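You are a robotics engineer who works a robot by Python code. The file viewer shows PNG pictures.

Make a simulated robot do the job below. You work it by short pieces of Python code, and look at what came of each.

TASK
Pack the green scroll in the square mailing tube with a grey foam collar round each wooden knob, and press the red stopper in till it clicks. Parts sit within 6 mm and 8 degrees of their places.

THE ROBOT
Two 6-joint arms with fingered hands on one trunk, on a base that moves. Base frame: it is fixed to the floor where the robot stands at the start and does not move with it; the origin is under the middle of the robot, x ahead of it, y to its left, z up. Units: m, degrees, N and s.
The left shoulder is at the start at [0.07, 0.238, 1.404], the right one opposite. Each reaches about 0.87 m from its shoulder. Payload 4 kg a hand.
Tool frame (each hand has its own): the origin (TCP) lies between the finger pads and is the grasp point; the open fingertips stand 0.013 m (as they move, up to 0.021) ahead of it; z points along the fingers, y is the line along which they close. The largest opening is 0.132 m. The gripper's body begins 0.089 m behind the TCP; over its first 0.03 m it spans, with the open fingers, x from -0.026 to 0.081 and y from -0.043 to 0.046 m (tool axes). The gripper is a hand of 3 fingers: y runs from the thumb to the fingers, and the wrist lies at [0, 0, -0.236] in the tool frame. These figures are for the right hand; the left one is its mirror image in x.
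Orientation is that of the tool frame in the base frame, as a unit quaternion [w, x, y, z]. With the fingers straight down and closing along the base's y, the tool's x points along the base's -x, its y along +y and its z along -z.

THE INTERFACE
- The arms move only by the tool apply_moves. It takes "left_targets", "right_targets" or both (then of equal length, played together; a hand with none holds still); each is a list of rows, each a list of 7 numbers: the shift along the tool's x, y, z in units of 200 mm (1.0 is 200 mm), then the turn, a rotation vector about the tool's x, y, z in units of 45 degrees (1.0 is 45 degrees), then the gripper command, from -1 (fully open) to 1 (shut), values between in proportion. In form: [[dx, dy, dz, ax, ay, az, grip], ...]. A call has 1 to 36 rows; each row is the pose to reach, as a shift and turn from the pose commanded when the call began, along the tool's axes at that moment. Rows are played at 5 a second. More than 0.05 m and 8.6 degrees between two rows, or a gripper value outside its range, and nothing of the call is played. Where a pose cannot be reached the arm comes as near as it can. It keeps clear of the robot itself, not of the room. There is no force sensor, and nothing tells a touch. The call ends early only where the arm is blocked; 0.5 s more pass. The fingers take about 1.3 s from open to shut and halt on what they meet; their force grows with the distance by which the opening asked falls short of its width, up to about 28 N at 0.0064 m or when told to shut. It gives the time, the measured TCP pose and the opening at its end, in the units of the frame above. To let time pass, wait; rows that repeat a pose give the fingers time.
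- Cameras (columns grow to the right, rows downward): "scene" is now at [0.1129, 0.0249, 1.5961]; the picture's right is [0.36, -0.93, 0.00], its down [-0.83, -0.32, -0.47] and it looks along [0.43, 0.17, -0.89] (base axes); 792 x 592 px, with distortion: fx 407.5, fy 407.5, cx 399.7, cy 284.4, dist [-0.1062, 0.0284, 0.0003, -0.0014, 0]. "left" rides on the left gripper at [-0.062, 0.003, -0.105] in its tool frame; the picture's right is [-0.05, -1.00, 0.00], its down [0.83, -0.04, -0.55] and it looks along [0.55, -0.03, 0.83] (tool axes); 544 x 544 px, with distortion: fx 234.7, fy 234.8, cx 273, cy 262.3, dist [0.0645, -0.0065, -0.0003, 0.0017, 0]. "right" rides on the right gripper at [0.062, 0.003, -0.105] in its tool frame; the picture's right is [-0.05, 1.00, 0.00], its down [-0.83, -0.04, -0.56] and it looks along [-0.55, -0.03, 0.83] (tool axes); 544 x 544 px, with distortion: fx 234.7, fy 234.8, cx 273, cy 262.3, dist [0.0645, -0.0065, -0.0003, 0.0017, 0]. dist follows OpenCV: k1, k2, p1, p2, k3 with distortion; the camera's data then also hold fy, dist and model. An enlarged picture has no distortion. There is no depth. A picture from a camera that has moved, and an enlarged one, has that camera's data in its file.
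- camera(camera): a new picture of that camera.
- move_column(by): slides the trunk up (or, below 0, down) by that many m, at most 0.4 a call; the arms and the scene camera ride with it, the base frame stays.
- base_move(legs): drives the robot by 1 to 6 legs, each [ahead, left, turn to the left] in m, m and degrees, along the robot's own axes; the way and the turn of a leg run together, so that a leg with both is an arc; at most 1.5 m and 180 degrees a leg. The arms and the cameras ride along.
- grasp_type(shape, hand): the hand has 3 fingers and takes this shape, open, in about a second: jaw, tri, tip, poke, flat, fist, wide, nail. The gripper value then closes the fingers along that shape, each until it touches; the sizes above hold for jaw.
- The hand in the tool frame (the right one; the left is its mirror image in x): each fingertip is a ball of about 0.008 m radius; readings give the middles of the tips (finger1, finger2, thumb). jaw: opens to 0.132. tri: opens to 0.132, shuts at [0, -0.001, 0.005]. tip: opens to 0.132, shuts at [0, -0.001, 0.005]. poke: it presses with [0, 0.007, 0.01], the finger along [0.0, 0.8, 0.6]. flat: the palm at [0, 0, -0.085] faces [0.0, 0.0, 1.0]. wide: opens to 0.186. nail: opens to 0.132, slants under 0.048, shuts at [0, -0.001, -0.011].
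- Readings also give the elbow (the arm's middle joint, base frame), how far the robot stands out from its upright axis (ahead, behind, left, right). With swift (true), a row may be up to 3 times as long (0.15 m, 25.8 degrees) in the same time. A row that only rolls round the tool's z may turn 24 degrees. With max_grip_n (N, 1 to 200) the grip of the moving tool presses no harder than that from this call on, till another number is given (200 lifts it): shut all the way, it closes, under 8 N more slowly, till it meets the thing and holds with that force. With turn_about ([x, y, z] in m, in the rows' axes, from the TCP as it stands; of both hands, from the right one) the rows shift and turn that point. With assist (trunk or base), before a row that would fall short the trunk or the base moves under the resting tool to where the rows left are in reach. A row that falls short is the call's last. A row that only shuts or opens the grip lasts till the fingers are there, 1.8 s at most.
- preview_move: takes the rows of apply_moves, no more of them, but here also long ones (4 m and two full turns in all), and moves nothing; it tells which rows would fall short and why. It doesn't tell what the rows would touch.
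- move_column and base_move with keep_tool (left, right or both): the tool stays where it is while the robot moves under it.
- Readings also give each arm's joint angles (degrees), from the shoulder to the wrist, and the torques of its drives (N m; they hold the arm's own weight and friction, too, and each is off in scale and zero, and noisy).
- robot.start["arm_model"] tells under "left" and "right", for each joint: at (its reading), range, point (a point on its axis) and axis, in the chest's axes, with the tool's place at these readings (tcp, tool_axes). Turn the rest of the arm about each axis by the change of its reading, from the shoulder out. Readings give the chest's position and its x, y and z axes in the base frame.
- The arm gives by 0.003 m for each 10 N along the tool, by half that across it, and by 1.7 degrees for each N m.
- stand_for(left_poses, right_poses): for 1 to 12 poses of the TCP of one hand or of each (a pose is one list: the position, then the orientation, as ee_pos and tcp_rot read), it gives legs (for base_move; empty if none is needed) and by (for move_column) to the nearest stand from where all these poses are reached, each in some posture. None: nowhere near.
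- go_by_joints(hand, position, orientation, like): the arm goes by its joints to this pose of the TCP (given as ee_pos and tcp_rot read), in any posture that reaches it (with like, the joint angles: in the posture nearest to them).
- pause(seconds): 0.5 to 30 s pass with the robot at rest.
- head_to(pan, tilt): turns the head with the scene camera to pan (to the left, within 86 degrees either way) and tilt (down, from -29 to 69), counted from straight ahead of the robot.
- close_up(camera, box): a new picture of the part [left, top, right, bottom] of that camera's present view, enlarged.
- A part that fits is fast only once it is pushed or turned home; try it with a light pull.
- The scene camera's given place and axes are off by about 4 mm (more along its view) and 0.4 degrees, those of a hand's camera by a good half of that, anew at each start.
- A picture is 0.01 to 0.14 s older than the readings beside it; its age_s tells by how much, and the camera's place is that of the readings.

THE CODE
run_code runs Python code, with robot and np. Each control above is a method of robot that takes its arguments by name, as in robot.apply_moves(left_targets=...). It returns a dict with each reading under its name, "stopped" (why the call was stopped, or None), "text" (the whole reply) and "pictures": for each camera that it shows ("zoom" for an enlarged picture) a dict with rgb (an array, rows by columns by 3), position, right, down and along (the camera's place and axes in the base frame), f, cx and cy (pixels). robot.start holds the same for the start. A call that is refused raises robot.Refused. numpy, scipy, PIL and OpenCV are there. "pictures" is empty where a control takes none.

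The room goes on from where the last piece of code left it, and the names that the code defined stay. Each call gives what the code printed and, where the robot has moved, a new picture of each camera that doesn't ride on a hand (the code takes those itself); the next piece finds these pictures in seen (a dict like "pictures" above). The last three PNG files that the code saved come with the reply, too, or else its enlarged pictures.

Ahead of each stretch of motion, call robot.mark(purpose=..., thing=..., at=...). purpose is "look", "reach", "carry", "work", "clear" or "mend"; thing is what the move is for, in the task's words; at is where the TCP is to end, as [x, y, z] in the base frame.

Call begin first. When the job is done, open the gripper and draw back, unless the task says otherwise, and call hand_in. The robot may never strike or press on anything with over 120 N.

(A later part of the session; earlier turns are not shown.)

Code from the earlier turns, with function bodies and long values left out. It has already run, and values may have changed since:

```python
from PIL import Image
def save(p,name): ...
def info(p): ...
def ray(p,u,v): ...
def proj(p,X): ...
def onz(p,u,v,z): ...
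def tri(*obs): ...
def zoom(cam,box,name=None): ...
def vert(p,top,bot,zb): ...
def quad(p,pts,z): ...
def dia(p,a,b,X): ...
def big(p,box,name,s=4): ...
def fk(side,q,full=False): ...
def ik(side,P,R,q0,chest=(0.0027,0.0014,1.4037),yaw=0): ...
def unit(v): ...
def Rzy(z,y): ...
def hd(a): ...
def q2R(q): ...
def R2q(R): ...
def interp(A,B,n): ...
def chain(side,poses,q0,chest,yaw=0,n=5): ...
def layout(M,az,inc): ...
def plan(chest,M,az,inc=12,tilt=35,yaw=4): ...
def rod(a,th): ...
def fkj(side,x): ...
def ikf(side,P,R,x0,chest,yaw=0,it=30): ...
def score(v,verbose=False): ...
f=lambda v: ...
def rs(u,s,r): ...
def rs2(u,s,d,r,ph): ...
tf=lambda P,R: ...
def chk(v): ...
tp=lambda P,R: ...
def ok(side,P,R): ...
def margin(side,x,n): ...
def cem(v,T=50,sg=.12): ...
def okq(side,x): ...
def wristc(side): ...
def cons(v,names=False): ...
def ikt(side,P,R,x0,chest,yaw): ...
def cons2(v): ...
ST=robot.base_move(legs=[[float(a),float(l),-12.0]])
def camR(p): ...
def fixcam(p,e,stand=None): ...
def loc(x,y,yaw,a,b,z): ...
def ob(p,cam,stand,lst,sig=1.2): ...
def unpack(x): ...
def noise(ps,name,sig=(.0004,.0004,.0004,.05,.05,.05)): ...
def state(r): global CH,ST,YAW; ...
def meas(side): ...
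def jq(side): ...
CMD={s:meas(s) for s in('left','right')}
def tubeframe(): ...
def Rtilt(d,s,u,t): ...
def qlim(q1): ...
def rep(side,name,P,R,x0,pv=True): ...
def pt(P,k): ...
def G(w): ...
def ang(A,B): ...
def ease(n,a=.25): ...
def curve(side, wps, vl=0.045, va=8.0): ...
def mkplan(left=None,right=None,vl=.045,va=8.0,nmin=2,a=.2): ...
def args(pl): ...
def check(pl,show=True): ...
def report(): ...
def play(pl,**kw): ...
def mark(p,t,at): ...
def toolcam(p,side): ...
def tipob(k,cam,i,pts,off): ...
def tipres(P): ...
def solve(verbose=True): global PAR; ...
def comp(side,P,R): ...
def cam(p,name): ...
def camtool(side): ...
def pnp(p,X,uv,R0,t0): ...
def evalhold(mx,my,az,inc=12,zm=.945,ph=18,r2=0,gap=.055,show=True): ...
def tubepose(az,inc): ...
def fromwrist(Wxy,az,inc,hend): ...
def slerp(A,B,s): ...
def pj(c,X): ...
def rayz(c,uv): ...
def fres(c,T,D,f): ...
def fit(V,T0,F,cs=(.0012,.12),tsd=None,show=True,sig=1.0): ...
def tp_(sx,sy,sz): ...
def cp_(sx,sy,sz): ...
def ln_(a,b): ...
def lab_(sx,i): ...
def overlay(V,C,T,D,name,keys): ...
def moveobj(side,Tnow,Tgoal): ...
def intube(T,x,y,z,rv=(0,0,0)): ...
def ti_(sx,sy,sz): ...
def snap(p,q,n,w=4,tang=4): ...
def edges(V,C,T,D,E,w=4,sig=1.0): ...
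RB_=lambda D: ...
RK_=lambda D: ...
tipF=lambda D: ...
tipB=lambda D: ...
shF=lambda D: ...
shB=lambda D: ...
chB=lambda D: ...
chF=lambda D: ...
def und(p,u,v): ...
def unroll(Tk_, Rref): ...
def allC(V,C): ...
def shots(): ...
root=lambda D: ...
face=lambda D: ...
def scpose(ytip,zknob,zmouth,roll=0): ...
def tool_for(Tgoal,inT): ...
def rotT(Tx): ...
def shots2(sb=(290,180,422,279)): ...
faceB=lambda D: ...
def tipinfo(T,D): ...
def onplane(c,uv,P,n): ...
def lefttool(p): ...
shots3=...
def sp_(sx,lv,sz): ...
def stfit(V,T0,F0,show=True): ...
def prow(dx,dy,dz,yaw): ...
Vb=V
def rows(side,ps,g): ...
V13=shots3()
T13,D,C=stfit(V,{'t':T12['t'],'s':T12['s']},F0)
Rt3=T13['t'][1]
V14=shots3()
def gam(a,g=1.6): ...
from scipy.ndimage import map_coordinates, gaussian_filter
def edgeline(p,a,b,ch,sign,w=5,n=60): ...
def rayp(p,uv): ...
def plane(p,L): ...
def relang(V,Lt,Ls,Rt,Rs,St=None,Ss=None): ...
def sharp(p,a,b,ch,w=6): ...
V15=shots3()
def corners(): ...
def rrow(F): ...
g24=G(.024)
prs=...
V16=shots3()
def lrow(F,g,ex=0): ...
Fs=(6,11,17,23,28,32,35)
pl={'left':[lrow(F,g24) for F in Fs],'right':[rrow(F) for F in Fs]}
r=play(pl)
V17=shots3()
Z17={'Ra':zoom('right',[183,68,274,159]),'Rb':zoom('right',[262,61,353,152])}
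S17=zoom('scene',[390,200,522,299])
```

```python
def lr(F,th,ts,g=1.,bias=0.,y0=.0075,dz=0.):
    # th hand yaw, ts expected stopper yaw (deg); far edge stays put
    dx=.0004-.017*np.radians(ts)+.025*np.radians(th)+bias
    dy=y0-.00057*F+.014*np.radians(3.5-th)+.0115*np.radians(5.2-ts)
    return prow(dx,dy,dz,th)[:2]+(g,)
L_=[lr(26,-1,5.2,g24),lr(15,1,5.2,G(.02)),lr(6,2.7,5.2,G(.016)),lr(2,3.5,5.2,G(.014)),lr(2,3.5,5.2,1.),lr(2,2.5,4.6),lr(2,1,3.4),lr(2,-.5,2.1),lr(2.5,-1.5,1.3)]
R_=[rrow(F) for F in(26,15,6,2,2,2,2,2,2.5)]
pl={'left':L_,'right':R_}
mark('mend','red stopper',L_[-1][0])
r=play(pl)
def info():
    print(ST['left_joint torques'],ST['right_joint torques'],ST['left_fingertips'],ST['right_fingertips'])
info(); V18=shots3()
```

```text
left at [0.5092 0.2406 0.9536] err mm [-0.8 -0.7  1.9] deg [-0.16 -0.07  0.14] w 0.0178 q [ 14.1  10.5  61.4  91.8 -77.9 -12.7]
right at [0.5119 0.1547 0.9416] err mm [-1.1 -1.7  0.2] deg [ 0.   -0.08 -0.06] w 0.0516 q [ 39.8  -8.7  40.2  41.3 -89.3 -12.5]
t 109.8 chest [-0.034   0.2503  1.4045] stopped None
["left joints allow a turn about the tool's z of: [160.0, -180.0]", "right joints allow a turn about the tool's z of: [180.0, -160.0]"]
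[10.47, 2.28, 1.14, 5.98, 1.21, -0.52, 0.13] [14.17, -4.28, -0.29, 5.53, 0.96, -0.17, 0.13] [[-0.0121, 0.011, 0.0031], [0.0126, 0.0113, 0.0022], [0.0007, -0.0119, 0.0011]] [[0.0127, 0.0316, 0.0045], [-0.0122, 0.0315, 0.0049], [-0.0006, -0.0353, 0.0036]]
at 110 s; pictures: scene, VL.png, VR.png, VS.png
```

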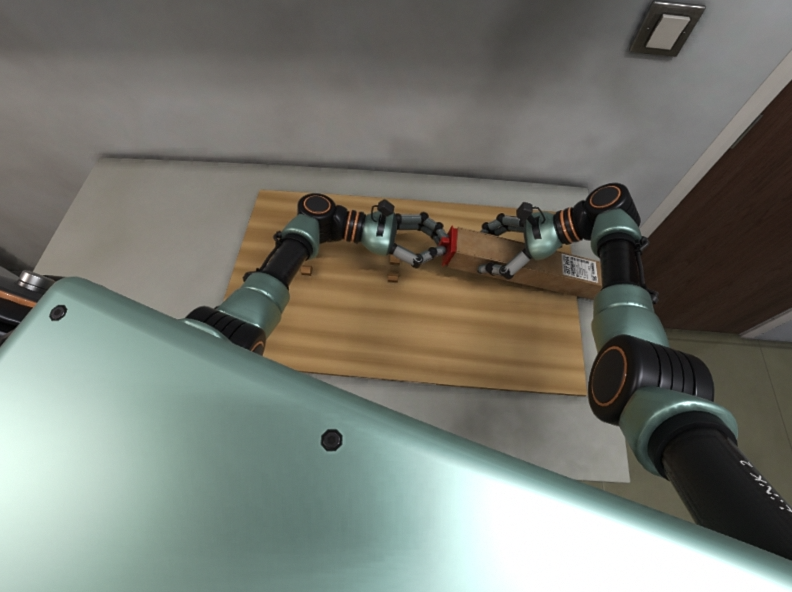

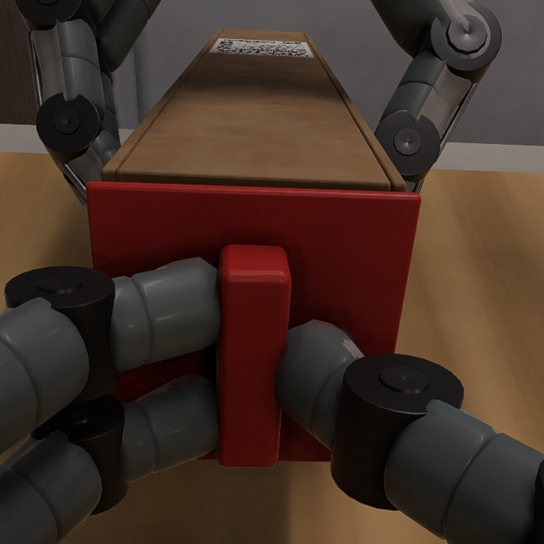

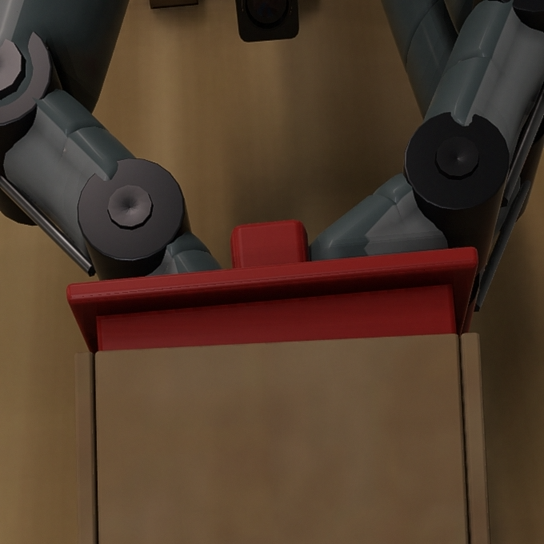

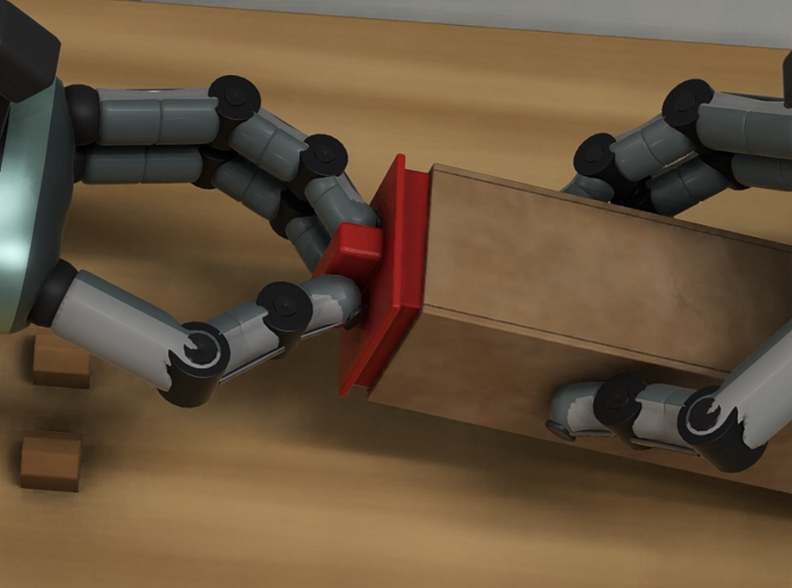

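```python
def gaps(V):
    p=V['R']; a=p['rgb'].astype(float); red=(a[...,0]>2.2*a[...,1])&(a[...,0]>35)
    ys=np.where(red[:,:].sum(1)>0)[0]; xs=np.where(red.sum(0)>3)[0]; xa,xb=xs[0],xs[-1]
    top=lambda x:np.where(red[:,x])[0][0]; bot=lambda x:np.where(red[:,x])[0][-1]
    x1,x2=xa+45,xb-45
    rt=edgeline(p,(x1,bot(x1)+.5),(x2,bot(x2)+.5),(0,1,0),1); rs=edgeline(p,(xa+15,top(xa+15)),(xb-15,top(xb-15)),(1,-1.2,0),1)
    cam=np.array(p['position']); up=Rt3[:,2]; h=.0992
    def bp(uv): d=rayp(p,uv); return Rt3.T@(d*(-h/(d@up)))
    Y=lambda L,x:L[0][1]+(x-L[0][0])*L[1][1]/L[1][0]
    t1,t2=bp((xa+25,Y(rt,xa+25))),bp((xb-20,Y(rt,xb-20))); s1,s2=bp((xa+20,Y(rs,xa+20))),bp((xb-20,Y(rs,xb-20)))
    u=(t2-t1)/np.linalg.norm(t2-t1); n=np.array([-u[1],u[0],0]); g1,g2=(s1-t1)@n,(s2-t1)@n
    print('flange outer face over rim: near %.2f far %.2f mm | rel yaw %.2f | tube yaw %.2f'%(g1*1e3,g2*1e3,np.degrees((g2-g1)/np.linalg.norm(s2-s1)),np.degrees(u[1])))
for V_ in(Vb,V13,V14,V15,V16,V17,V18): gaps(V_)
```

```text
flange outer face over rim: near 9.31 far 10.90 mm | rel yaw 1.87 | tube yaw -0.25
flange outer face over rim: near 9.08 far 11.02 mm | rel yaw 2.29 | tube yaw 0.31
flange outer face over rim: near 8.18 far 11.00 mm | rel yaw 3.31 | tube yaw -1.03
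flange outer face over rim: near 8.71 far 11.20 mm | rel yaw 2.91 | tube yaw 0.53
Traceback (most recent call last):
  File "code126", line 13, in <module>
    for V_ in(Vb,V13,V14,V15,V16,V17,V18): gaps(V_)
                                           ~~~~^^^^
  File "code126", line 6, in gaps
    rt=edgeline(p,(x1,bot(x1)+.5),(x2,bot(x2)+.5),(0,1,0),1); rs=edgeline(p,(xa+15,top(xa+15)),(xb-15,top(xb-15)),(1,-1.2,0),1)
                                                                                                      ~~~^^^^^^^
  File "code126", line 4, in <lambda>
    top=lambda x:np.where(red[:,x])[0][0]; bot=lambda x:np.where(red[:,x])[0][-1]
                 ~~~~~~~~~~~~~~~~~~~~~^^^
IndexError: index 0 is out of bounds for axis 0 with size 0
at 110 s; pictures: none, as the robot has not moved
```

```python
from scipy.ndimage import label as cclabel, binary_opening
def gaps(V):
    p=V['R']; a=p['rgb'].astype(float); red=binary_opening((a[...,0]>2.3*a[...,1])&(a[...,0]>25),np.ones((3,3)))
    lab,n=cclabel(red); red=lab==(np.bincount(lab.ravel())[1:].argmax()+1)
    xs=np.where(red.sum(0)>3)[0]; xa,xb=xs[0],xs[-1]
    top=lambda x:np.where(red[:,x])[0][0]; bot=lambda x:np.where(red[:,x])[0][-1]
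    x1,x2=xa+45,xb-45
    rt=edgeline(p,(x1,bot(x1)+.5),(x2,bot(x2)+.5),(0,1,0),1); rs=edgeline(p,(xa+20,top(xa+20)),(xb-25,top(xb-25)),(1,-2.,0),1)
    up=Rt3[:,2]; h=.0992
    def bp(uv): d=rayp(p,uv); return Rt3.T@(d*(-h/(d@up)))
    Y=lambda L,x:L[0][1]+(x-L[0][0])*L[1][1]/L[1][0]
    t1,t2=bp((xa+25,Y(rt,xa+25))),bp((xb-20,Y(rt,xb-20))); s1,s2=bp((xa+20,Y(rs,xa+20))),bp((xb-20,Y(rs,xb-20)))
    u=(t2-t1)/np.linalg.norm(t2-t1); n=np.array([-u[1],u[0],0]); g1,g2=(s1-t1)@n,(s2-t1)@n
    print('flange outer face over rim: near %.2f far %.2f mm | rel yaw %.2f | tube yaw %.2f | fit sd %.2f %.2f'%(g1*1e3,g2*1e3,np.degrees((g2-g1)/np.linalg.norm(s2-s1)),np.degrees(u[1]),rt[2],rs[2]))
for V_ in(Vb,V13,V14,V15,V16,V17,V18): gaps(V_)
```

```text
flange outer face over rim: near 9.33 far 10.82 mm | rel yaw 1.76 | tube yaw -0.25 | fit sd 0.06 0.24
flange outer face over rim: near 9.08 far 10.97 mm | rel yaw 2.23 | tube yaw 0.31 | fit sd 0.06 0.15
flange outer face over rim: near 8.20 far 10.93 mm | rel yaw 3.23 | tube yaw -1.03 | fit sd 0.06 0.14
flange outer face over rim: near 8.71 far 11.13 mm | rel yaw 2.83 | tube yaw 0.52 | fit sd 0.06 0.16
flange outer face over rim: near 8.70 far 11.18 mm | rel yaw 2.91 | tube yaw -0.09 | fit sd 0.05 0.11
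flange outer face over rim: near 6.58 far 11.15 mm | rel yaw 5.38 | tube yaw -0.78 | fit sd 0.06 0.14
flange outer face over rim: near 9.64 far 11.67 mm | rel yaw 2.36 | tube yaw -0.39 | fit sd 0.06 0.20
at 110 s; pictures: none, as the robot has not moved
```

```python
Y0=.005
L_=[lr(1,-2.4,1.5,y0=Y0+.001,bias=-.0005),lr(2,-3.3,.7,y0=Y0,bias=-.001),lr(4,-3.9,.5,y0=Y0,bias=-.0013),lr(6.5,-4.4,.4,y0=Y0,bias=-.0013),lr(9,-4.9,.3,y0=Y0,bias=-.0013)]
R_=[rrow(F) for F in(2,2,4,6.5,9)]
pl={'left':L_,'right':R_}
print([np.round(x[0]-CMD['left'][0],4) for x in L_])
mark('work','red stopper',L_[-1][0])
r=play(pl)
info(); V19=shots3(); gaps(V19)
```

```text
[array([-0.0005, -0.0005, -0.0001]), array([-0.0007, -0.0017, -0.0003]), array([-0.0009, -0.0027, -0.0005]), array([-0.0008, -0.0039, -0.0008]), array([-0.0008, -0.0052, -0.0011])]
left at [0.5076 0.2401 0.952 ] err mm [-1.6  4.   1.4] deg [-0.04 -0.03  0.14] w 0.0177 q [ 17.3  10.2  56.8  90.6 -81.5 -13.8]
right at [0.5125 0.1554 0.9403] err mm [-0.3 -4.8 -2.1] deg [-0.34  0.22 -0.  ] w 0.0516 q [ 40.3  -8.7  39.4  41.1 -89.4 -12.8]
t 111.3 chest [-0.0338  0.2504  1.4045] stopped None
["left joints allow a turn about the tool's z of: [150.0, -180.0]", "right joints allow a turn about the tool's z of: [180.0, -160.0]"]
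[11.14, -2.97, 0.84, 4.84, 0.95, -0.76, 0.04] [15.08, -10.44, -0.24, 6.22, 2.72, -0.51, 0.07] [[-0.0122, 0.0112, 0.0019], [0.0113, 0.0098, 0.0024], [-0.0004, -0.0129, 0.0021]] [[0.0127, 0.0316, 0.0045], [-0.0122, 0.0315, 0.0049], [-0.0006, -0.0353, 0.0036]]
flange outer face over rim: near 9.49 far 11.52 mm | rel yaw 2.36 | tube yaw -0.55 | fit sd 0.07 0.18
at 111 s; pictures: scene, VL.png, VR.png, VS.png
```

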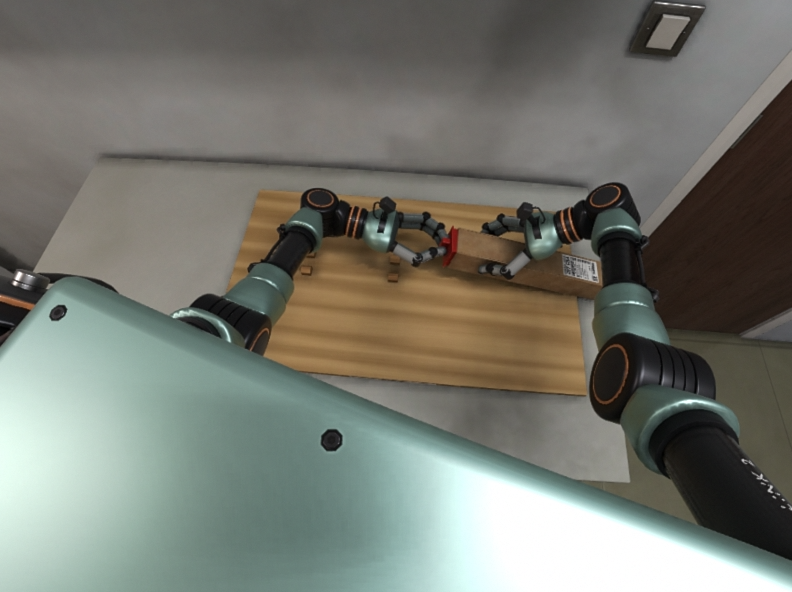

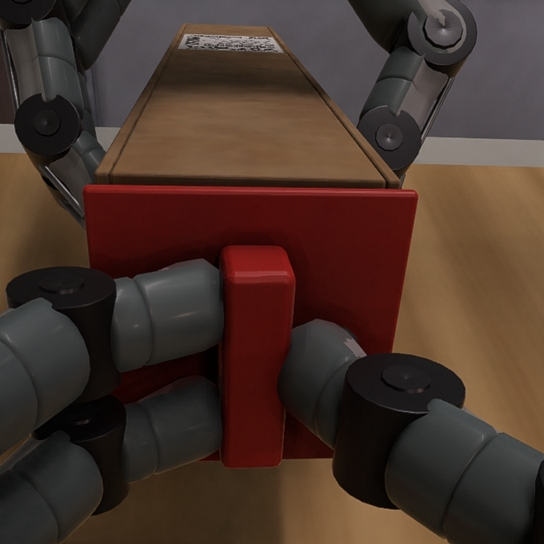

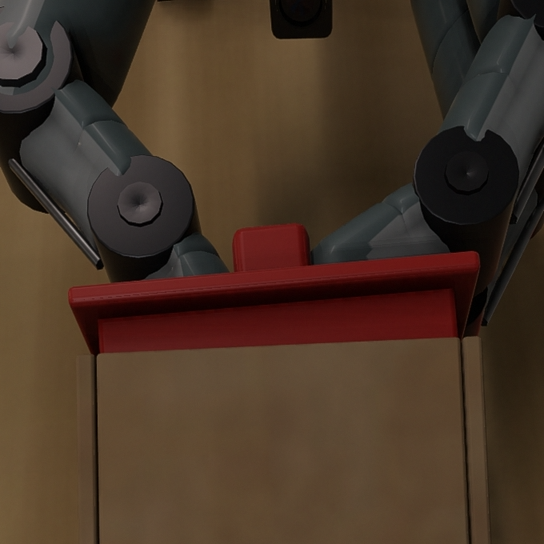

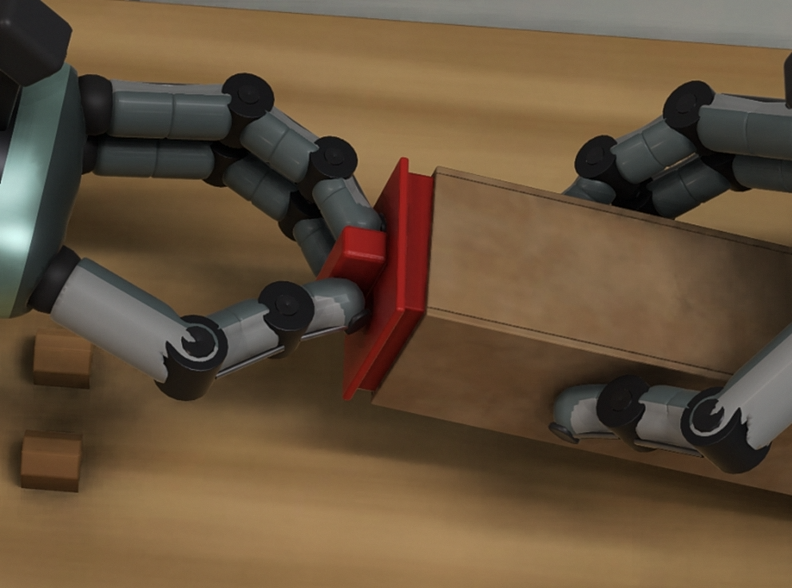

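```python
L_=[lr(4,-4.9,1.5,y0=Y0,bias=.0003),lr(0,-4.9,1.2,y0=Y0+.0005,bias=.001),lr(-1,-5.1,.8,y0=Y0+.001,bias=.0012)]
R_=[rrow(F) for F in(4,0,-1)]
pl={'left':L_,'right':R_}
print([np.round(x[0]-CMD['left'][0],4) for x in L_])
mark('mend','red stopper',L_[-1][0])
r=play(pl)
info(); V20=shots3(); gaps(V20)
```

```text
[array([0.0011, 0.0026, 0.0005]), array([0.0018, 0.0054, 0.0011]), array([0.0021, 0.0066, 0.0013])]
left at [0.5098 0.242  0.9542] err mm [-1.5 -0.6  2.2] deg [-0.1   0.02  0.06] w 0.0171 q [ 18.   10.5  55.9  90.8 -82.1 -14.1]
right at [0.5131 0.1561 0.9409] err mm [0.  1.7 0.1] deg [-0.01  0.2  -0.15] w 0.0516 q [ 40.2  -8.6  39.5  41.3 -89.1 -12.5]
t 112.4 chest [-0.0341  0.2504  1.4045] stopped None
["left joints allow a turn about the tool's z of: [150.0, -180.0]", "right joints allow a turn about the tool's z of: [180.0, -160.0]"]
[11.23, 3.56, 0.67, 5.97, 1.01, -0.52, 0.09] [15.75, -2.29, -0.44, 5.55, 0.81, -0.16, 0.06] [[-0.0114, 0.0114, 0.0032], [0.0112, 0.011, 0.0016], [-0.0003, -0.0116, 0.0024]] [[0.0127, 0.0316, 0.0045], [-0.0122, 0.0315, 0.0049], [-0.0006, -0.0353, 0.0036]]
flange outer face over rim: near 11.51 far 11.66 mm | rel yaw 0.17 | tube yaw -0.82 | fit sd 0.06 0.19
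at 112 s; pictures: scene, VL.png, VR.png, VS.png
```

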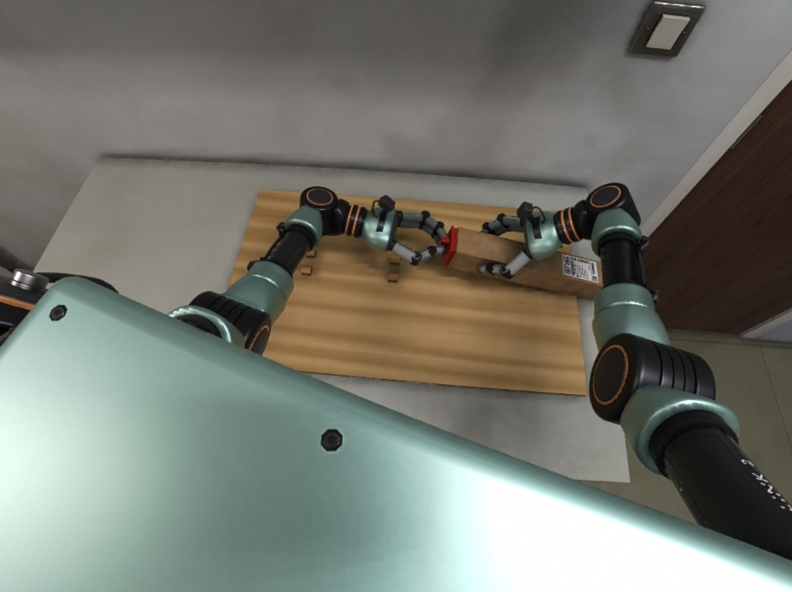

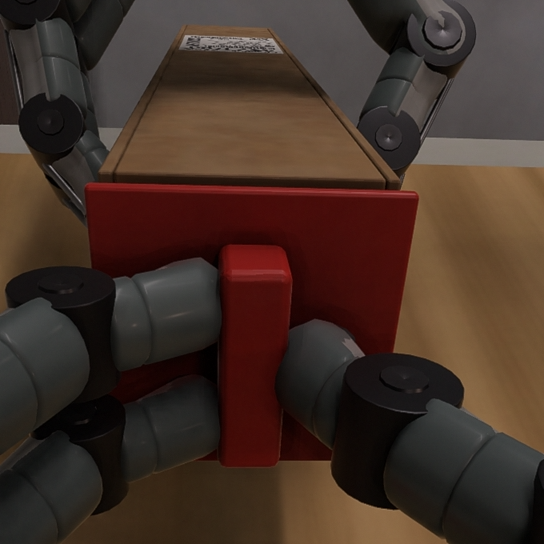

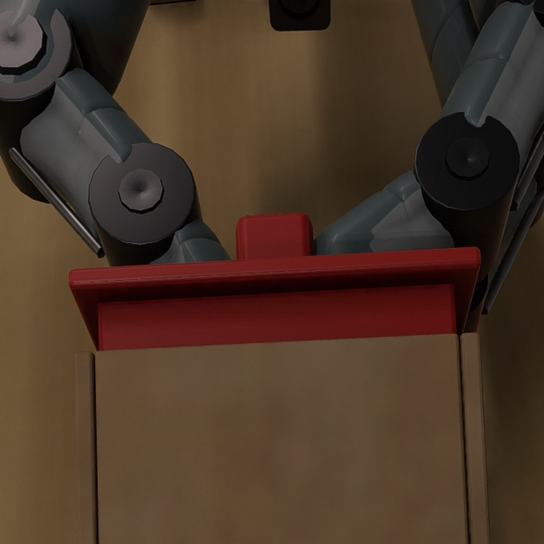

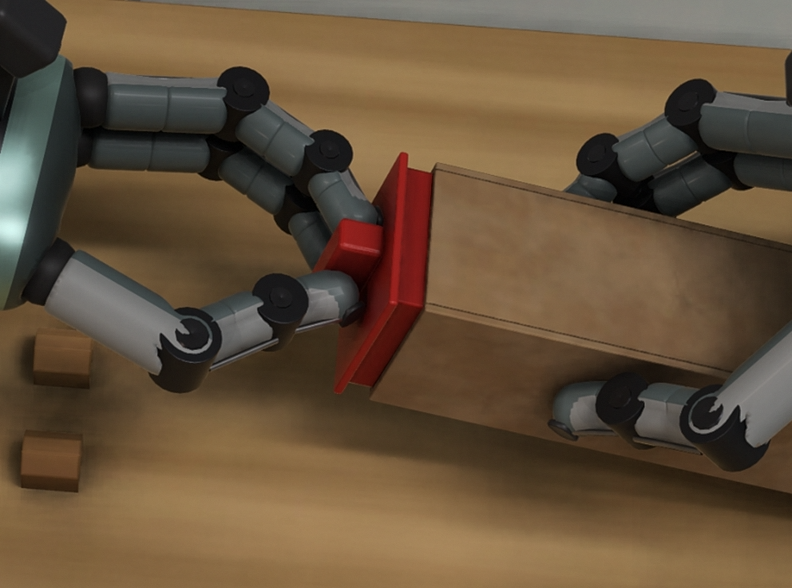

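```python
def pitchS(V,show=None):
    p=V['S']; a=p['rgb'].astype(float); red=binary_opening((a[...,0]>2.4*a[...,1])&(a[...,0]>25),np.ones((2,2)))
    lab,n=cclabel(red); red=lab==(np.bincount(lab.ravel())[1:].argmax()+1)
    ys=np.where(red.sum(1)>1)[0]; yb=ys[-1]; right=lambda y:np.where(red[y])[0][-1]
    # plug/rim border on the near side, and flange's near lower tip
    y1,y2=yb-72,yb-24
    L=edgeline(p,(right(y1),y1),(right(y2),y2),(1,-2.4,0),1,w=4,n=40)
    # flange's near edge: brightest ridge
    xb=np.where(red[yb-2])[0].mean(); sl=L[1][0]/L[1][1]
    im=a[...,0]; best=[]
    A=np.arange(sl-.08,sl+.08,.002); yy=np.arange(yb-78,yb-14); ss=np.arange(-3,10,.25)
    for s_ in A:
        xx=xb+(yy-(yb-2))*s_; pr=map_coordinates(im,[yy[:,None]+0*ss,xx[:,None]+ss],order=3).mean(0); best.append((np.diff(pr)**2).sum())
    sf=A[np.argmax(best)]
    m=L[0]; l2=(np.array([xb+(m[1]-(yb-2))*sf+3,m[1]]),np.array([sf,1])/np.hypot(sf,1))
    out=[]
    for l in(L,l2):
        n_=Rt3.T@plane(p,l); out.append(np.degrees(np.arctan(n_[2]/n_[1])))
    print('rim %.2f flange %.2f rel pitch %.2f (sd %.2f)'%(out[0],out[1],out[1]-out[0],L[2]))
for V_ in(Vb,V13,V14,V15,V16,V17,V18,V19,V20): pitchS(V_)
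im=[]
for V_ in(V14,V17,V18,V19,V20):
    a=V_['S']['rgb']; red=(a[...,0].astype(float)>2.4*a[...,1])&(a[...,0]>40); ys,xs=np.where(binary_opening(red,np.ones((3,3)))); x0=xs.max()-110; y0=ys.max()-120
    im.append(gam(a[y0:y0+135,x0:x0+125]))
Image.fromarray(np.concatenate(im,1)).resize((1875,405),Image.BICUBIC).save('c1.png')
```

```text
rim 0.02 flange 0.02 rel pitch -0.00 (sd 0.06)
rim 0.06 flange 0.03 rel pitch -0.03 (sd 0.05)
rim 0.02 flange -0.18 rel pitch -0.20 (sd 0.08)
rim -0.20 flange -0.16 rel pitch 0.04 (sd 0.06)
rim -0.03 flange -0.15 rel pitch -0.12 (sd 0.07)
rim -0.09 flange -0.10 rel pitch -0.01 (sd 0.06)
rim 0.33 flange 0.13 rel pitch -0.20 (sd 1.19)
rim -0.10 flange -0.08 rel pitch 0.01 (sd 0.07)
rim -0.12 flange 0.52 rel pitch 0.64 (sd 0.07)
at 112 s; pictures: c1.png
```

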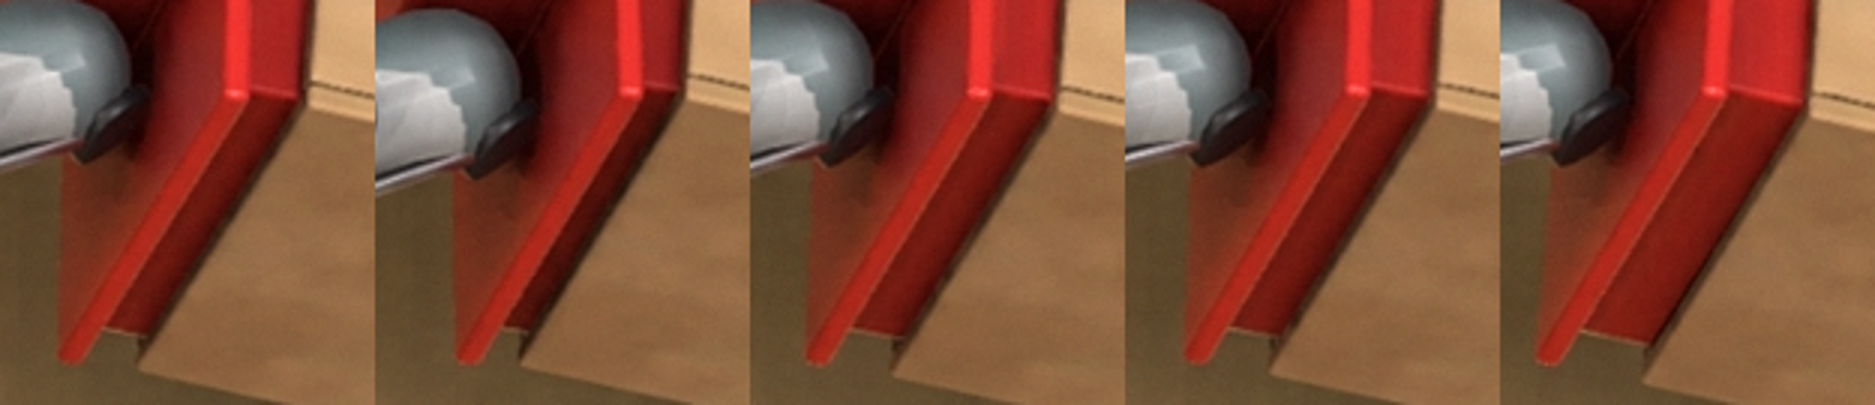

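```python
def Lmeas(V):
    p=V['L']; a=p['rgb'].astype(float); red=binary_opening((a[...,0]>2.6*a[...,1])&(a[...,0]>40),np.ones((3,3)))
    top=lambda x:np.where(red[100:,x])[0][0]+100
    fl=edgeline(p,(110,top(110)),(385,top(385)),(1,-2.6,0),1,w=4)
    g=a[...,1]; xs=np.arange(135,365); best=(0,)
    ss=np.arange(-24,-2.5,.25)
    for an in np.arange(1.8,3.8,.03):
        yy=fl[0][1]+(xs-fl[0][0])*np.tan(np.radians(an)); pr=map_coordinates(g,[yy[:,None]+ss,xs[:,None]+0*ss],order=3).mean(0); d=np.diff(pr); sc=(np.minimum(d,0)**2).sum()
        if sc>best[0]: best=(sc,an,pr)
    pr=best[2]; hi=pr[:12].mean(); lo=pr[-14:-4].min(); i=np.where(pr<(hi+lo)/2)[0][0]; s=ss[i-1]+.25*(pr[i-1]-(hi+lo)/2)/(pr[i-1]-pr[i])
    rim=(fl[0]+np.array([0,s]),np.array([np.cos(np.radians(best[1])),np.sin(np.radians(best[1]))]))
    return rim,fl
def Rmeas(V):
    p=V['R']; a=p['rgb'].astype(float); red=binary_opening((a[...,0]>2.3*a[...,1])&(a[...,0]>25),np.ones((3,3)))
    lab,n=cclabel(red); red=lab==(np.bincount(lab.ravel())[1:].argmax()+1)
    xs=np.where(red.sum(0)>3)[0]; xa,xb=xs[0],xs[-1]
    top=lambda x:np.where(red[:,x])[0][0]; bot=lambda x:np.where(red[:,x])[0][-1]
    x1,x2=xa+45,xb-45
    return edgeline(p,(x1,bot(x1)+.5),(x2,bot(x2)+.5),(0,1,0),1),edgeline(p,(xa+20,top(xa+20)),(xb-25,top(xb-25)),(1,-2.,0),1)
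def rel3(V,nm=''):
    lt,ls=Lmeas(V); rt,rs=Rmeas(V); cl=np.array(V['L']['position']); cr=np.array(V['R']['position'])
    def pt(l,r_,x,dy=0):
        n1,n2=plane(V['L'],l),plane(V['R'],r_); xc=Rt3[:,0]@(cr)-.0035
        return Rt3.T@np.linalg.solve(np.array([n1,n2,Rt3[:,0]]),[n1@(cl-Rt3[:,1]*dy),n2@cr,xc+x])
    o=[(pt(ls,rs,x,-.0024)-pt(lt,rt,x))*1e3 for x in(-.0256,.0256)]
    print(nm,'near out %.2f up %.2f | far out %.2f up %.2f'%(o[0][1],o[0][2],o[1][1],o[1][2]))
for nm in('Vb','V13','V14','V15','V16','V17','V18','V19','V20'): rel3(globals()[nm],nm)
```

```text
Vb near out 9.32 up -0.15 | far out 10.83 up -0.07
V13 near out 8.95 up -0.08 | far out 10.82 up 0.08
V14 near out 8.09 up -0.10 | far out 10.89 up 0.04
V15 near out 8.63 up 0.10 | far out 11.15 up 0.17
V16 near out 9.35 up -1.03 | far out 10.78 up 0.39
V17 near out 6.52 up -0.02 | far out 11.29 up 0.08
V18 near out 8.81 up 0.57 | far out 10.91 up 0.60
V19 near out 8.73 up 0.68 | far out 11.04 up 0.47
V20 near out 10.76 up 0.79 | far out 11.08 up 0.60
at 112 s; pictures: none, as the robot has not moved
```

```python
def latR(V,nm=''):
    p=V['R']; a=p['rgb'].astype(float); rt,rs=Rmeas(V); up=Rt3[:,2]; h=.0992
    Y=lambda L,x:L[0][1]+(x-L[0][0])*L[1][1]/L[1][0]
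    def bp(uv,dh=0): d=rayp(p,uv); return Rt3.T@(d*(-(h+dh)/(d@up)))
    g=gaussian_filter(a[...,1],.6); S_=[]
    for xa,xb in((60,120),(425,485)):
        pts=[]
        for y in range(int(Y(rt,(xa+xb)/2))+10,535,4):
            pr=g[y-1:y+2,xa:xb].mean(0); i=pr[1:-1].argmin()+1; d=.5*(pr[i-1]-pr[i+1])/(pr[i-1]-2*pr[i]+pr[i+1]); pts.append((xa+i+d,y))
        pts=np.array(pts); k=np.abs(pts[:,0]-np.polyval(np.polyfit(pts[:,1],pts[:,0],1),pts[:,1]))<2; S_.append(np.polyfit(pts[k,1],pts[k,0],1))
    P_=[[bp((np.polyval(s,y),y),.0004) for y in(Y(rt,np.polyval(s,340)),530)] for s in S_]
    m0=(P_[0][0]+P_[1][0])/2; m1=(P_[0][1]+P_[1][1])/2; ax=(m0-m1)/np.linalg.norm(m0-m1); sx=np.array([ax[1],-ax[0],0]); B=(P_[1][0]-P_[0][0])@sx
    # plug's top edges just above the rim
    r_=gaussian_filter(a[...,0],.6); E=[]
    for s,sg in zip(S_,(1,-1)):
        x0=np.polyval(s,340); y0=Y(rt,x0); e=[]
        for y in range(int(y0)-16,int(y0)-5):
            xs=np.arange(int(x0)-9,int(x0)+10) if sg>0 else np.arange(int(x0)-16,int(x0)+1); d=sg*np.gradient(r_[y,xs]); i=d.argmax(); lo,hi=max(0,i-1),i+2; e.append((d[lo:hi]@xs[lo:hi]/d[lo:hi].sum(),y))
        E.append(bp(np.median(e,0),.0033))
    s1,s2=bp((120,Y(rs,120))),bp((420,Y(rs,420))); th=np.arctan2((s2-s1)@ax,(s2-s1)@sx)
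    o=[((e-m0)@sx+((e-m0)@ax)*np.tan(th))*1e3 for e in E]
    print(nm,'seams %.2f | plug near %.2f far %.2f width %.2f centre %.2f yaw %.2f'%(B*1e3,o[0],o[1],(o[1]-o[0])*np.cos(th),(o[0]+o[1])/2,np.degrees(th)))
for nm in('Vb','V13','V14','V15','V16','V17','V18','V19','V20'): latR(globals()[nm],nm)
Z20={'Ra':zoom('right',[183,62,274,153]),'Rb':zoom('right',[262,55,353,146])}
Image.fromarray(np.concatenate([gam(Z20['Ra']['rgb'])[100:400],gam(Z20['Rb']['rgb'])[100:400]],1)).resize((1904,525),Image.BICUBIC).save('c1.png')
Image.fromarray(gam(V20['S']['rgb'])[140:430,310:470]).resize((800,1450),Image.BICUBIC).save('c3.png')
```

```text
Vb seams 48.23 | plug near -24.08 far 24.19 width 48.25 centre 0.05 yaw 1.67
V13 seams 48.13 | plug near -24.00 far 24.16 width 48.13 centre 0.08 yaw 2.13
V14 seams 48.03 | plug near -24.00 far 24.17 width 48.09 centre 0.09 yaw 3.06
V15 seams 48.35 | plug near -24.20 far 24.28 width 48.43 centre 0.04 yaw 2.44
V16 seams 48.29 | plug near -24.11 far 24.35 width 48.40 centre 0.12 yaw 2.77
V17 seams 48.15 | plug near -24.01 far 24.39 width 48.20 centre 0.19 yaw 5.08
V18 seams 48.34 | plug near -24.25 far 24.50 width 48.71 centre 0.13 yaw 2.28
V19 seams 48.26 | plug near -24.24 far 24.33 width 48.53 centre 0.05 yaw 2.05
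V20 seams 48.27 | plug near -24.26 far 24.42 width 48.67 centre 0.08 yaw -0.13
at 112 s; pictures: c1.png, c3.png
```

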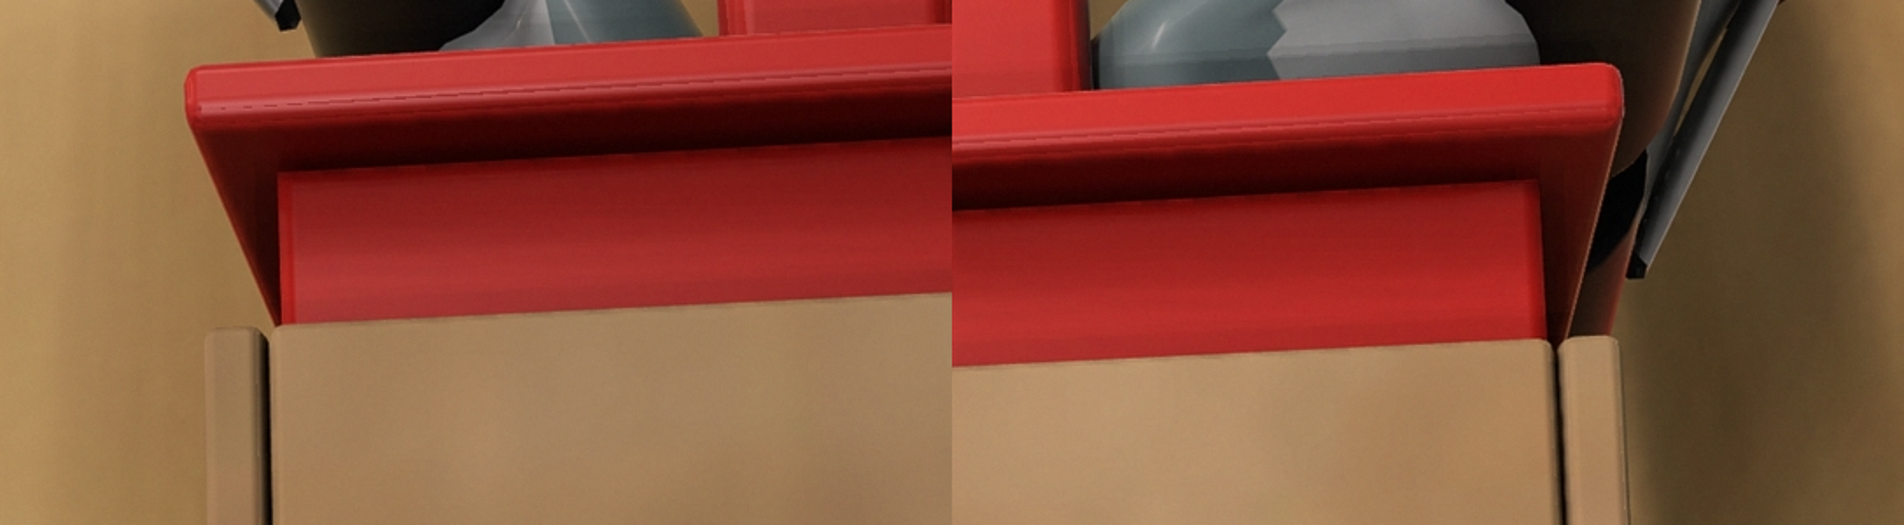

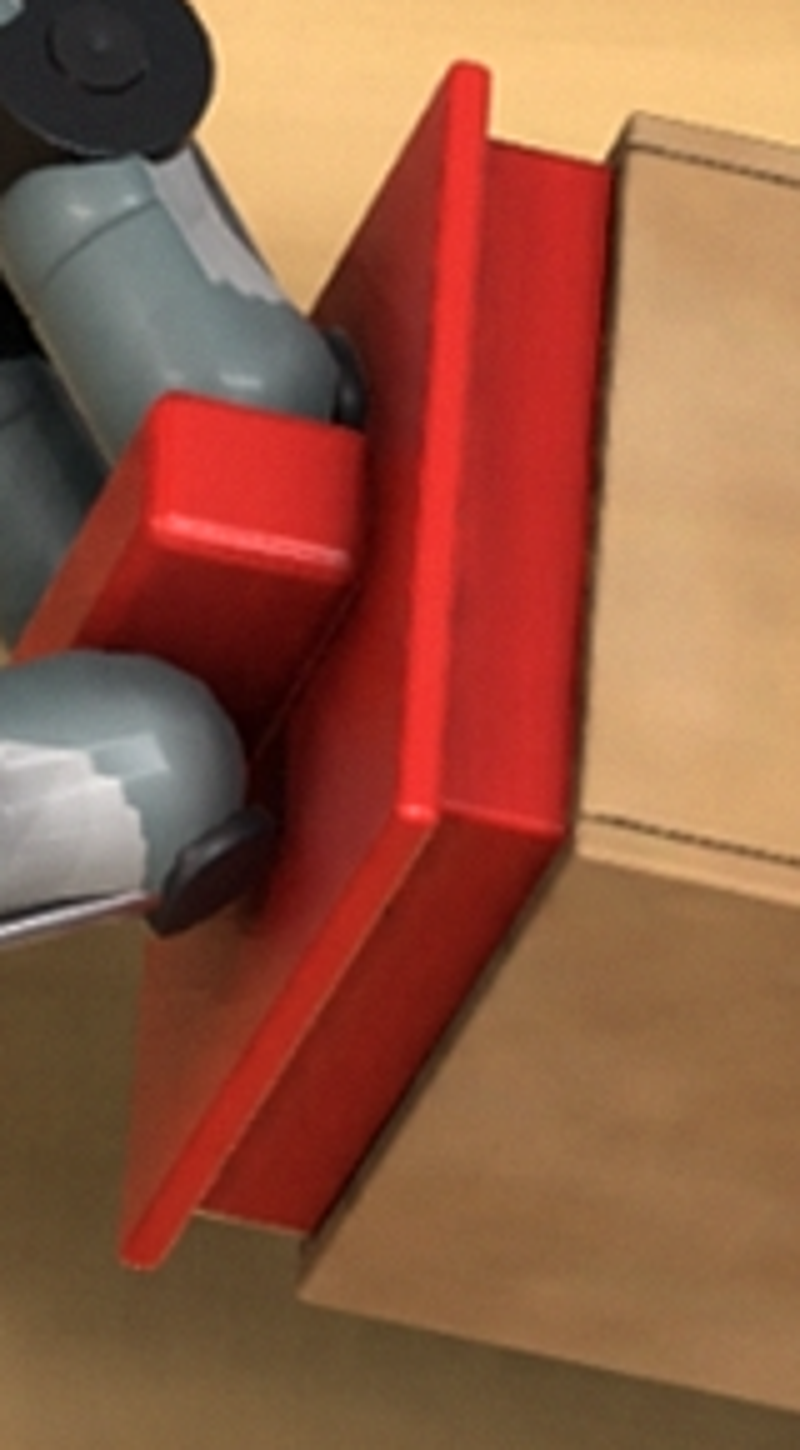

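```python
for nm in('V13','V15','V20'):
    p=globals()[nm]['R']; print(nm,p['f'],p['cx'],p['cy'],'cam in tube',np.round(Rt3.T@(np.array(p['position'])-T13['t'][0])*1e3,1),'along',np.round(Rt3.T@np.array(p['along']),3),'down',np.round(Rt3.T@np.array(p['down']),3))
def pj(p,X):
    d=X-np.array(p['position']); z=d@np.array(p['along']); return np.array([p['cx']+p['f']*(d@np.array(p['right']))/z,p['cy']+p['f']*(d@np.array(p['down']))/z])
for c in 'RLS':
    print(c,[np.round(pj(V13[c],T13['t'][0]+Rt3@np.array([sx*.0284,0,.0284])),1) for sx in(-1,1)])
```

```text
V13 787.4 306.7 845.3 cam in tube [  5.1 -75.4 126.9] along [-0.027  0.052 -0.998] down [-0.047 -0.998 -0.05 ]
V15 787.4 306.7 845.3 cam in tube [  4.7 -71.  127.7] along [-0.031  0.061 -0.998] down [-0.042 -0.997 -0.06 ]
V20 787.4 306.7 845.3 cam in tube [  4.9 -68.9 127.4] along [-0.026  0.06  -0.998] down [-0.046 -0.997 -0.058]
R [array([ 47.2, 321. ]), array([482.7, 292.2])]
L [array([409.9, 197.6]), array([104.8, 181.3])]
S [array([448.9, 322.8]), array([456.8, 172.4])]
at 112 s; pictures: none, as the robot has not moved
```

```python
seq=[(1.5,-5.6),(4,-6.2),(7,-6.9),(10,-7.5),(13,-8.0)]
L_=[lr(F,th,.2,y0=Y0,bias=.0003) for F,th in seq]; R_=[rrow(F) for F,th in seq]
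pl={'left':L_,'right':R_}
mark('work','red stopper',L_[-1][0])
r=play(pl)
def look(nm):
    V_=shots3(); globals()[nm]=V_; info(); gaps(V_); rel3(V_,nm); pitchS(V_); latR(V_,nm)
look('V21')
```

```text
left at [0.5093 0.2381 0.9516] err mm [-1.6  3.6  1.3] deg [-0.06 -0.05 -0.04] w 0.017 q [ 21.1  10.   51.3  89.4 -85.1 -15.6]
right at [0.5124 0.1555 0.9413] err mm [-0.4 -7.  -1.8] deg [-0.67 -0.11 -0.22] w 0.0516 q [ 39.9  -8.8  40.2  40.9 -89.5 -12.7]
t 113.9 chest [-0.0337  0.2503  1.4045] stopped None
["left joints allow a turn about the tool's z of: [150.0, -180.0]", "right joints allow a turn about the tool's z of: [180.0, -160.0]"]
[11.07, -3.55, 0.56, 5.07, 0.82, -0.18, 0.06] [16.02, -12.18, -0.19, 6.48, 3.52, -0.52, 0.17] [[-0.0114, 0.0114, 0.0032], [0.012, 0.0114, 0.003], [-0.0003, -0.0116, 0.0024]] [[0.0127, 0.0316, 0.0045], [-0.0122, 0.0315, 0.0049], [-0.0006, -0.0353, 0.0036]]
flange outer face over rim: near 11.39 far 6.71 mm | rel yaw -5.50 | tube yaw 0.14 | fit sd 0.06 0.19
V21 near out 10.95 up 0.59 | far out 6.59 up -0.20
rim 0.02 flange 0.02 rel pitch -0.00 (sd 0.05)
V21 seams 48.21 | plug near -24.31 far 24.09 width 48.16 centre -0.11 yaw -5.70
at 114 s; pictures: scene, VL.png, VR.png, VS.png
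```

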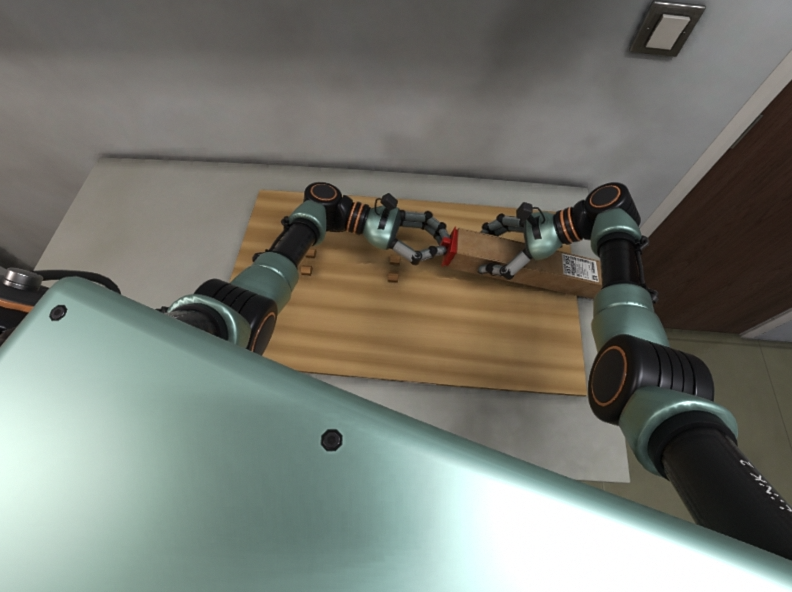

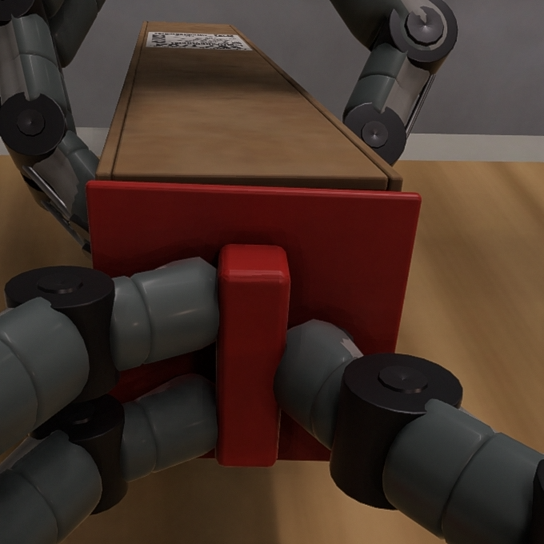

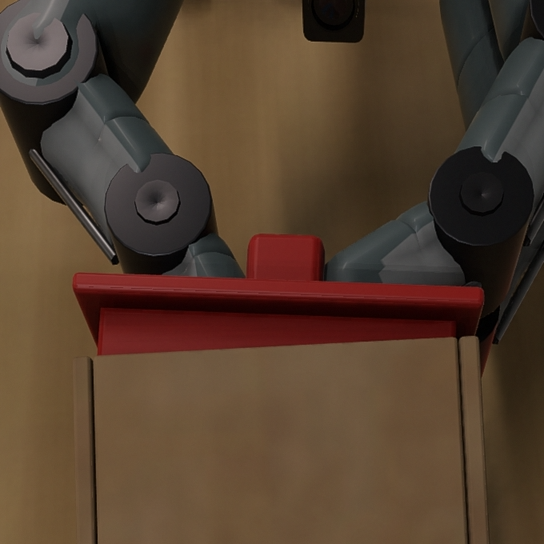

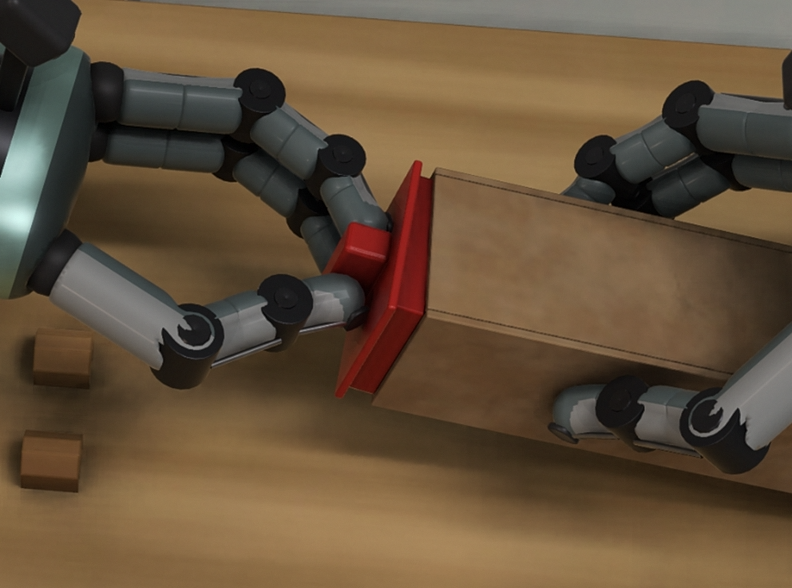

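```python
acc=np.mean([zoom('scene',[390,200,522,299])['rgb'].astype(float) for k in range(3)],0)
Image.fromarray((np.clip((acc/255)**.7*1.25,0,1)*255).astype(np.uint8)[140:430,300:460]).resize((960,1740),Image.BICUBIC).save('c3.png')
Z21={'Ra':zoom('right',[183,62,274,153]),'Rb':zoom('right',[262,55,353,146]),'La':zoom('left',[200,135,291,226]),'Lb':zoom('left',[262,135,353,226])}
Image.fromarray(np.concatenate([gam(Z21['Ra']['rgb'])[100:400],gam(Z21['Rb']['rgb'])[100:400]],1)).resize((1904,525),Image.BICUBIC).save('c1.png')
Image.fromarray(np.concatenate([gam(Z21['La']['rgb'])[100:400],gam(Z21['Lb']['rgb'])[100:400]],1)).resize((1904,525),Image.BICUBIC).save('c2.png')
for nm in('V14','V17','V19','V20','V21'):
    a,b=Lmeas(globals()[nm]); print(nm,np.round(a[0],1),round(np.degrees(np.arctan(a[1][1]/a[1][0])),2),np.round(b[0],1),round(np.degrees(np.arctan(b[1][1]/b[1][0])),2),round(b[2],2))
```

```text
V14 [253.4 174.4] 2.82 [253.4 185. ] 2.12 0.09
V17 [251.1 176.7] 2.25 [251.1 186.3] 0.9 0.11
V19 [257.1 177.5] 1.8 [257.1 184.9] 0.83 0.08
V20 [263.4 176.7] 1.8 [263.4 184.9] 1.44 0.07
V21 [256.5 176.1] 1.8 [256.5 184.2] 2.13 0.08
at 114 s; pictures: c3.png, c1.png, c2.png
```

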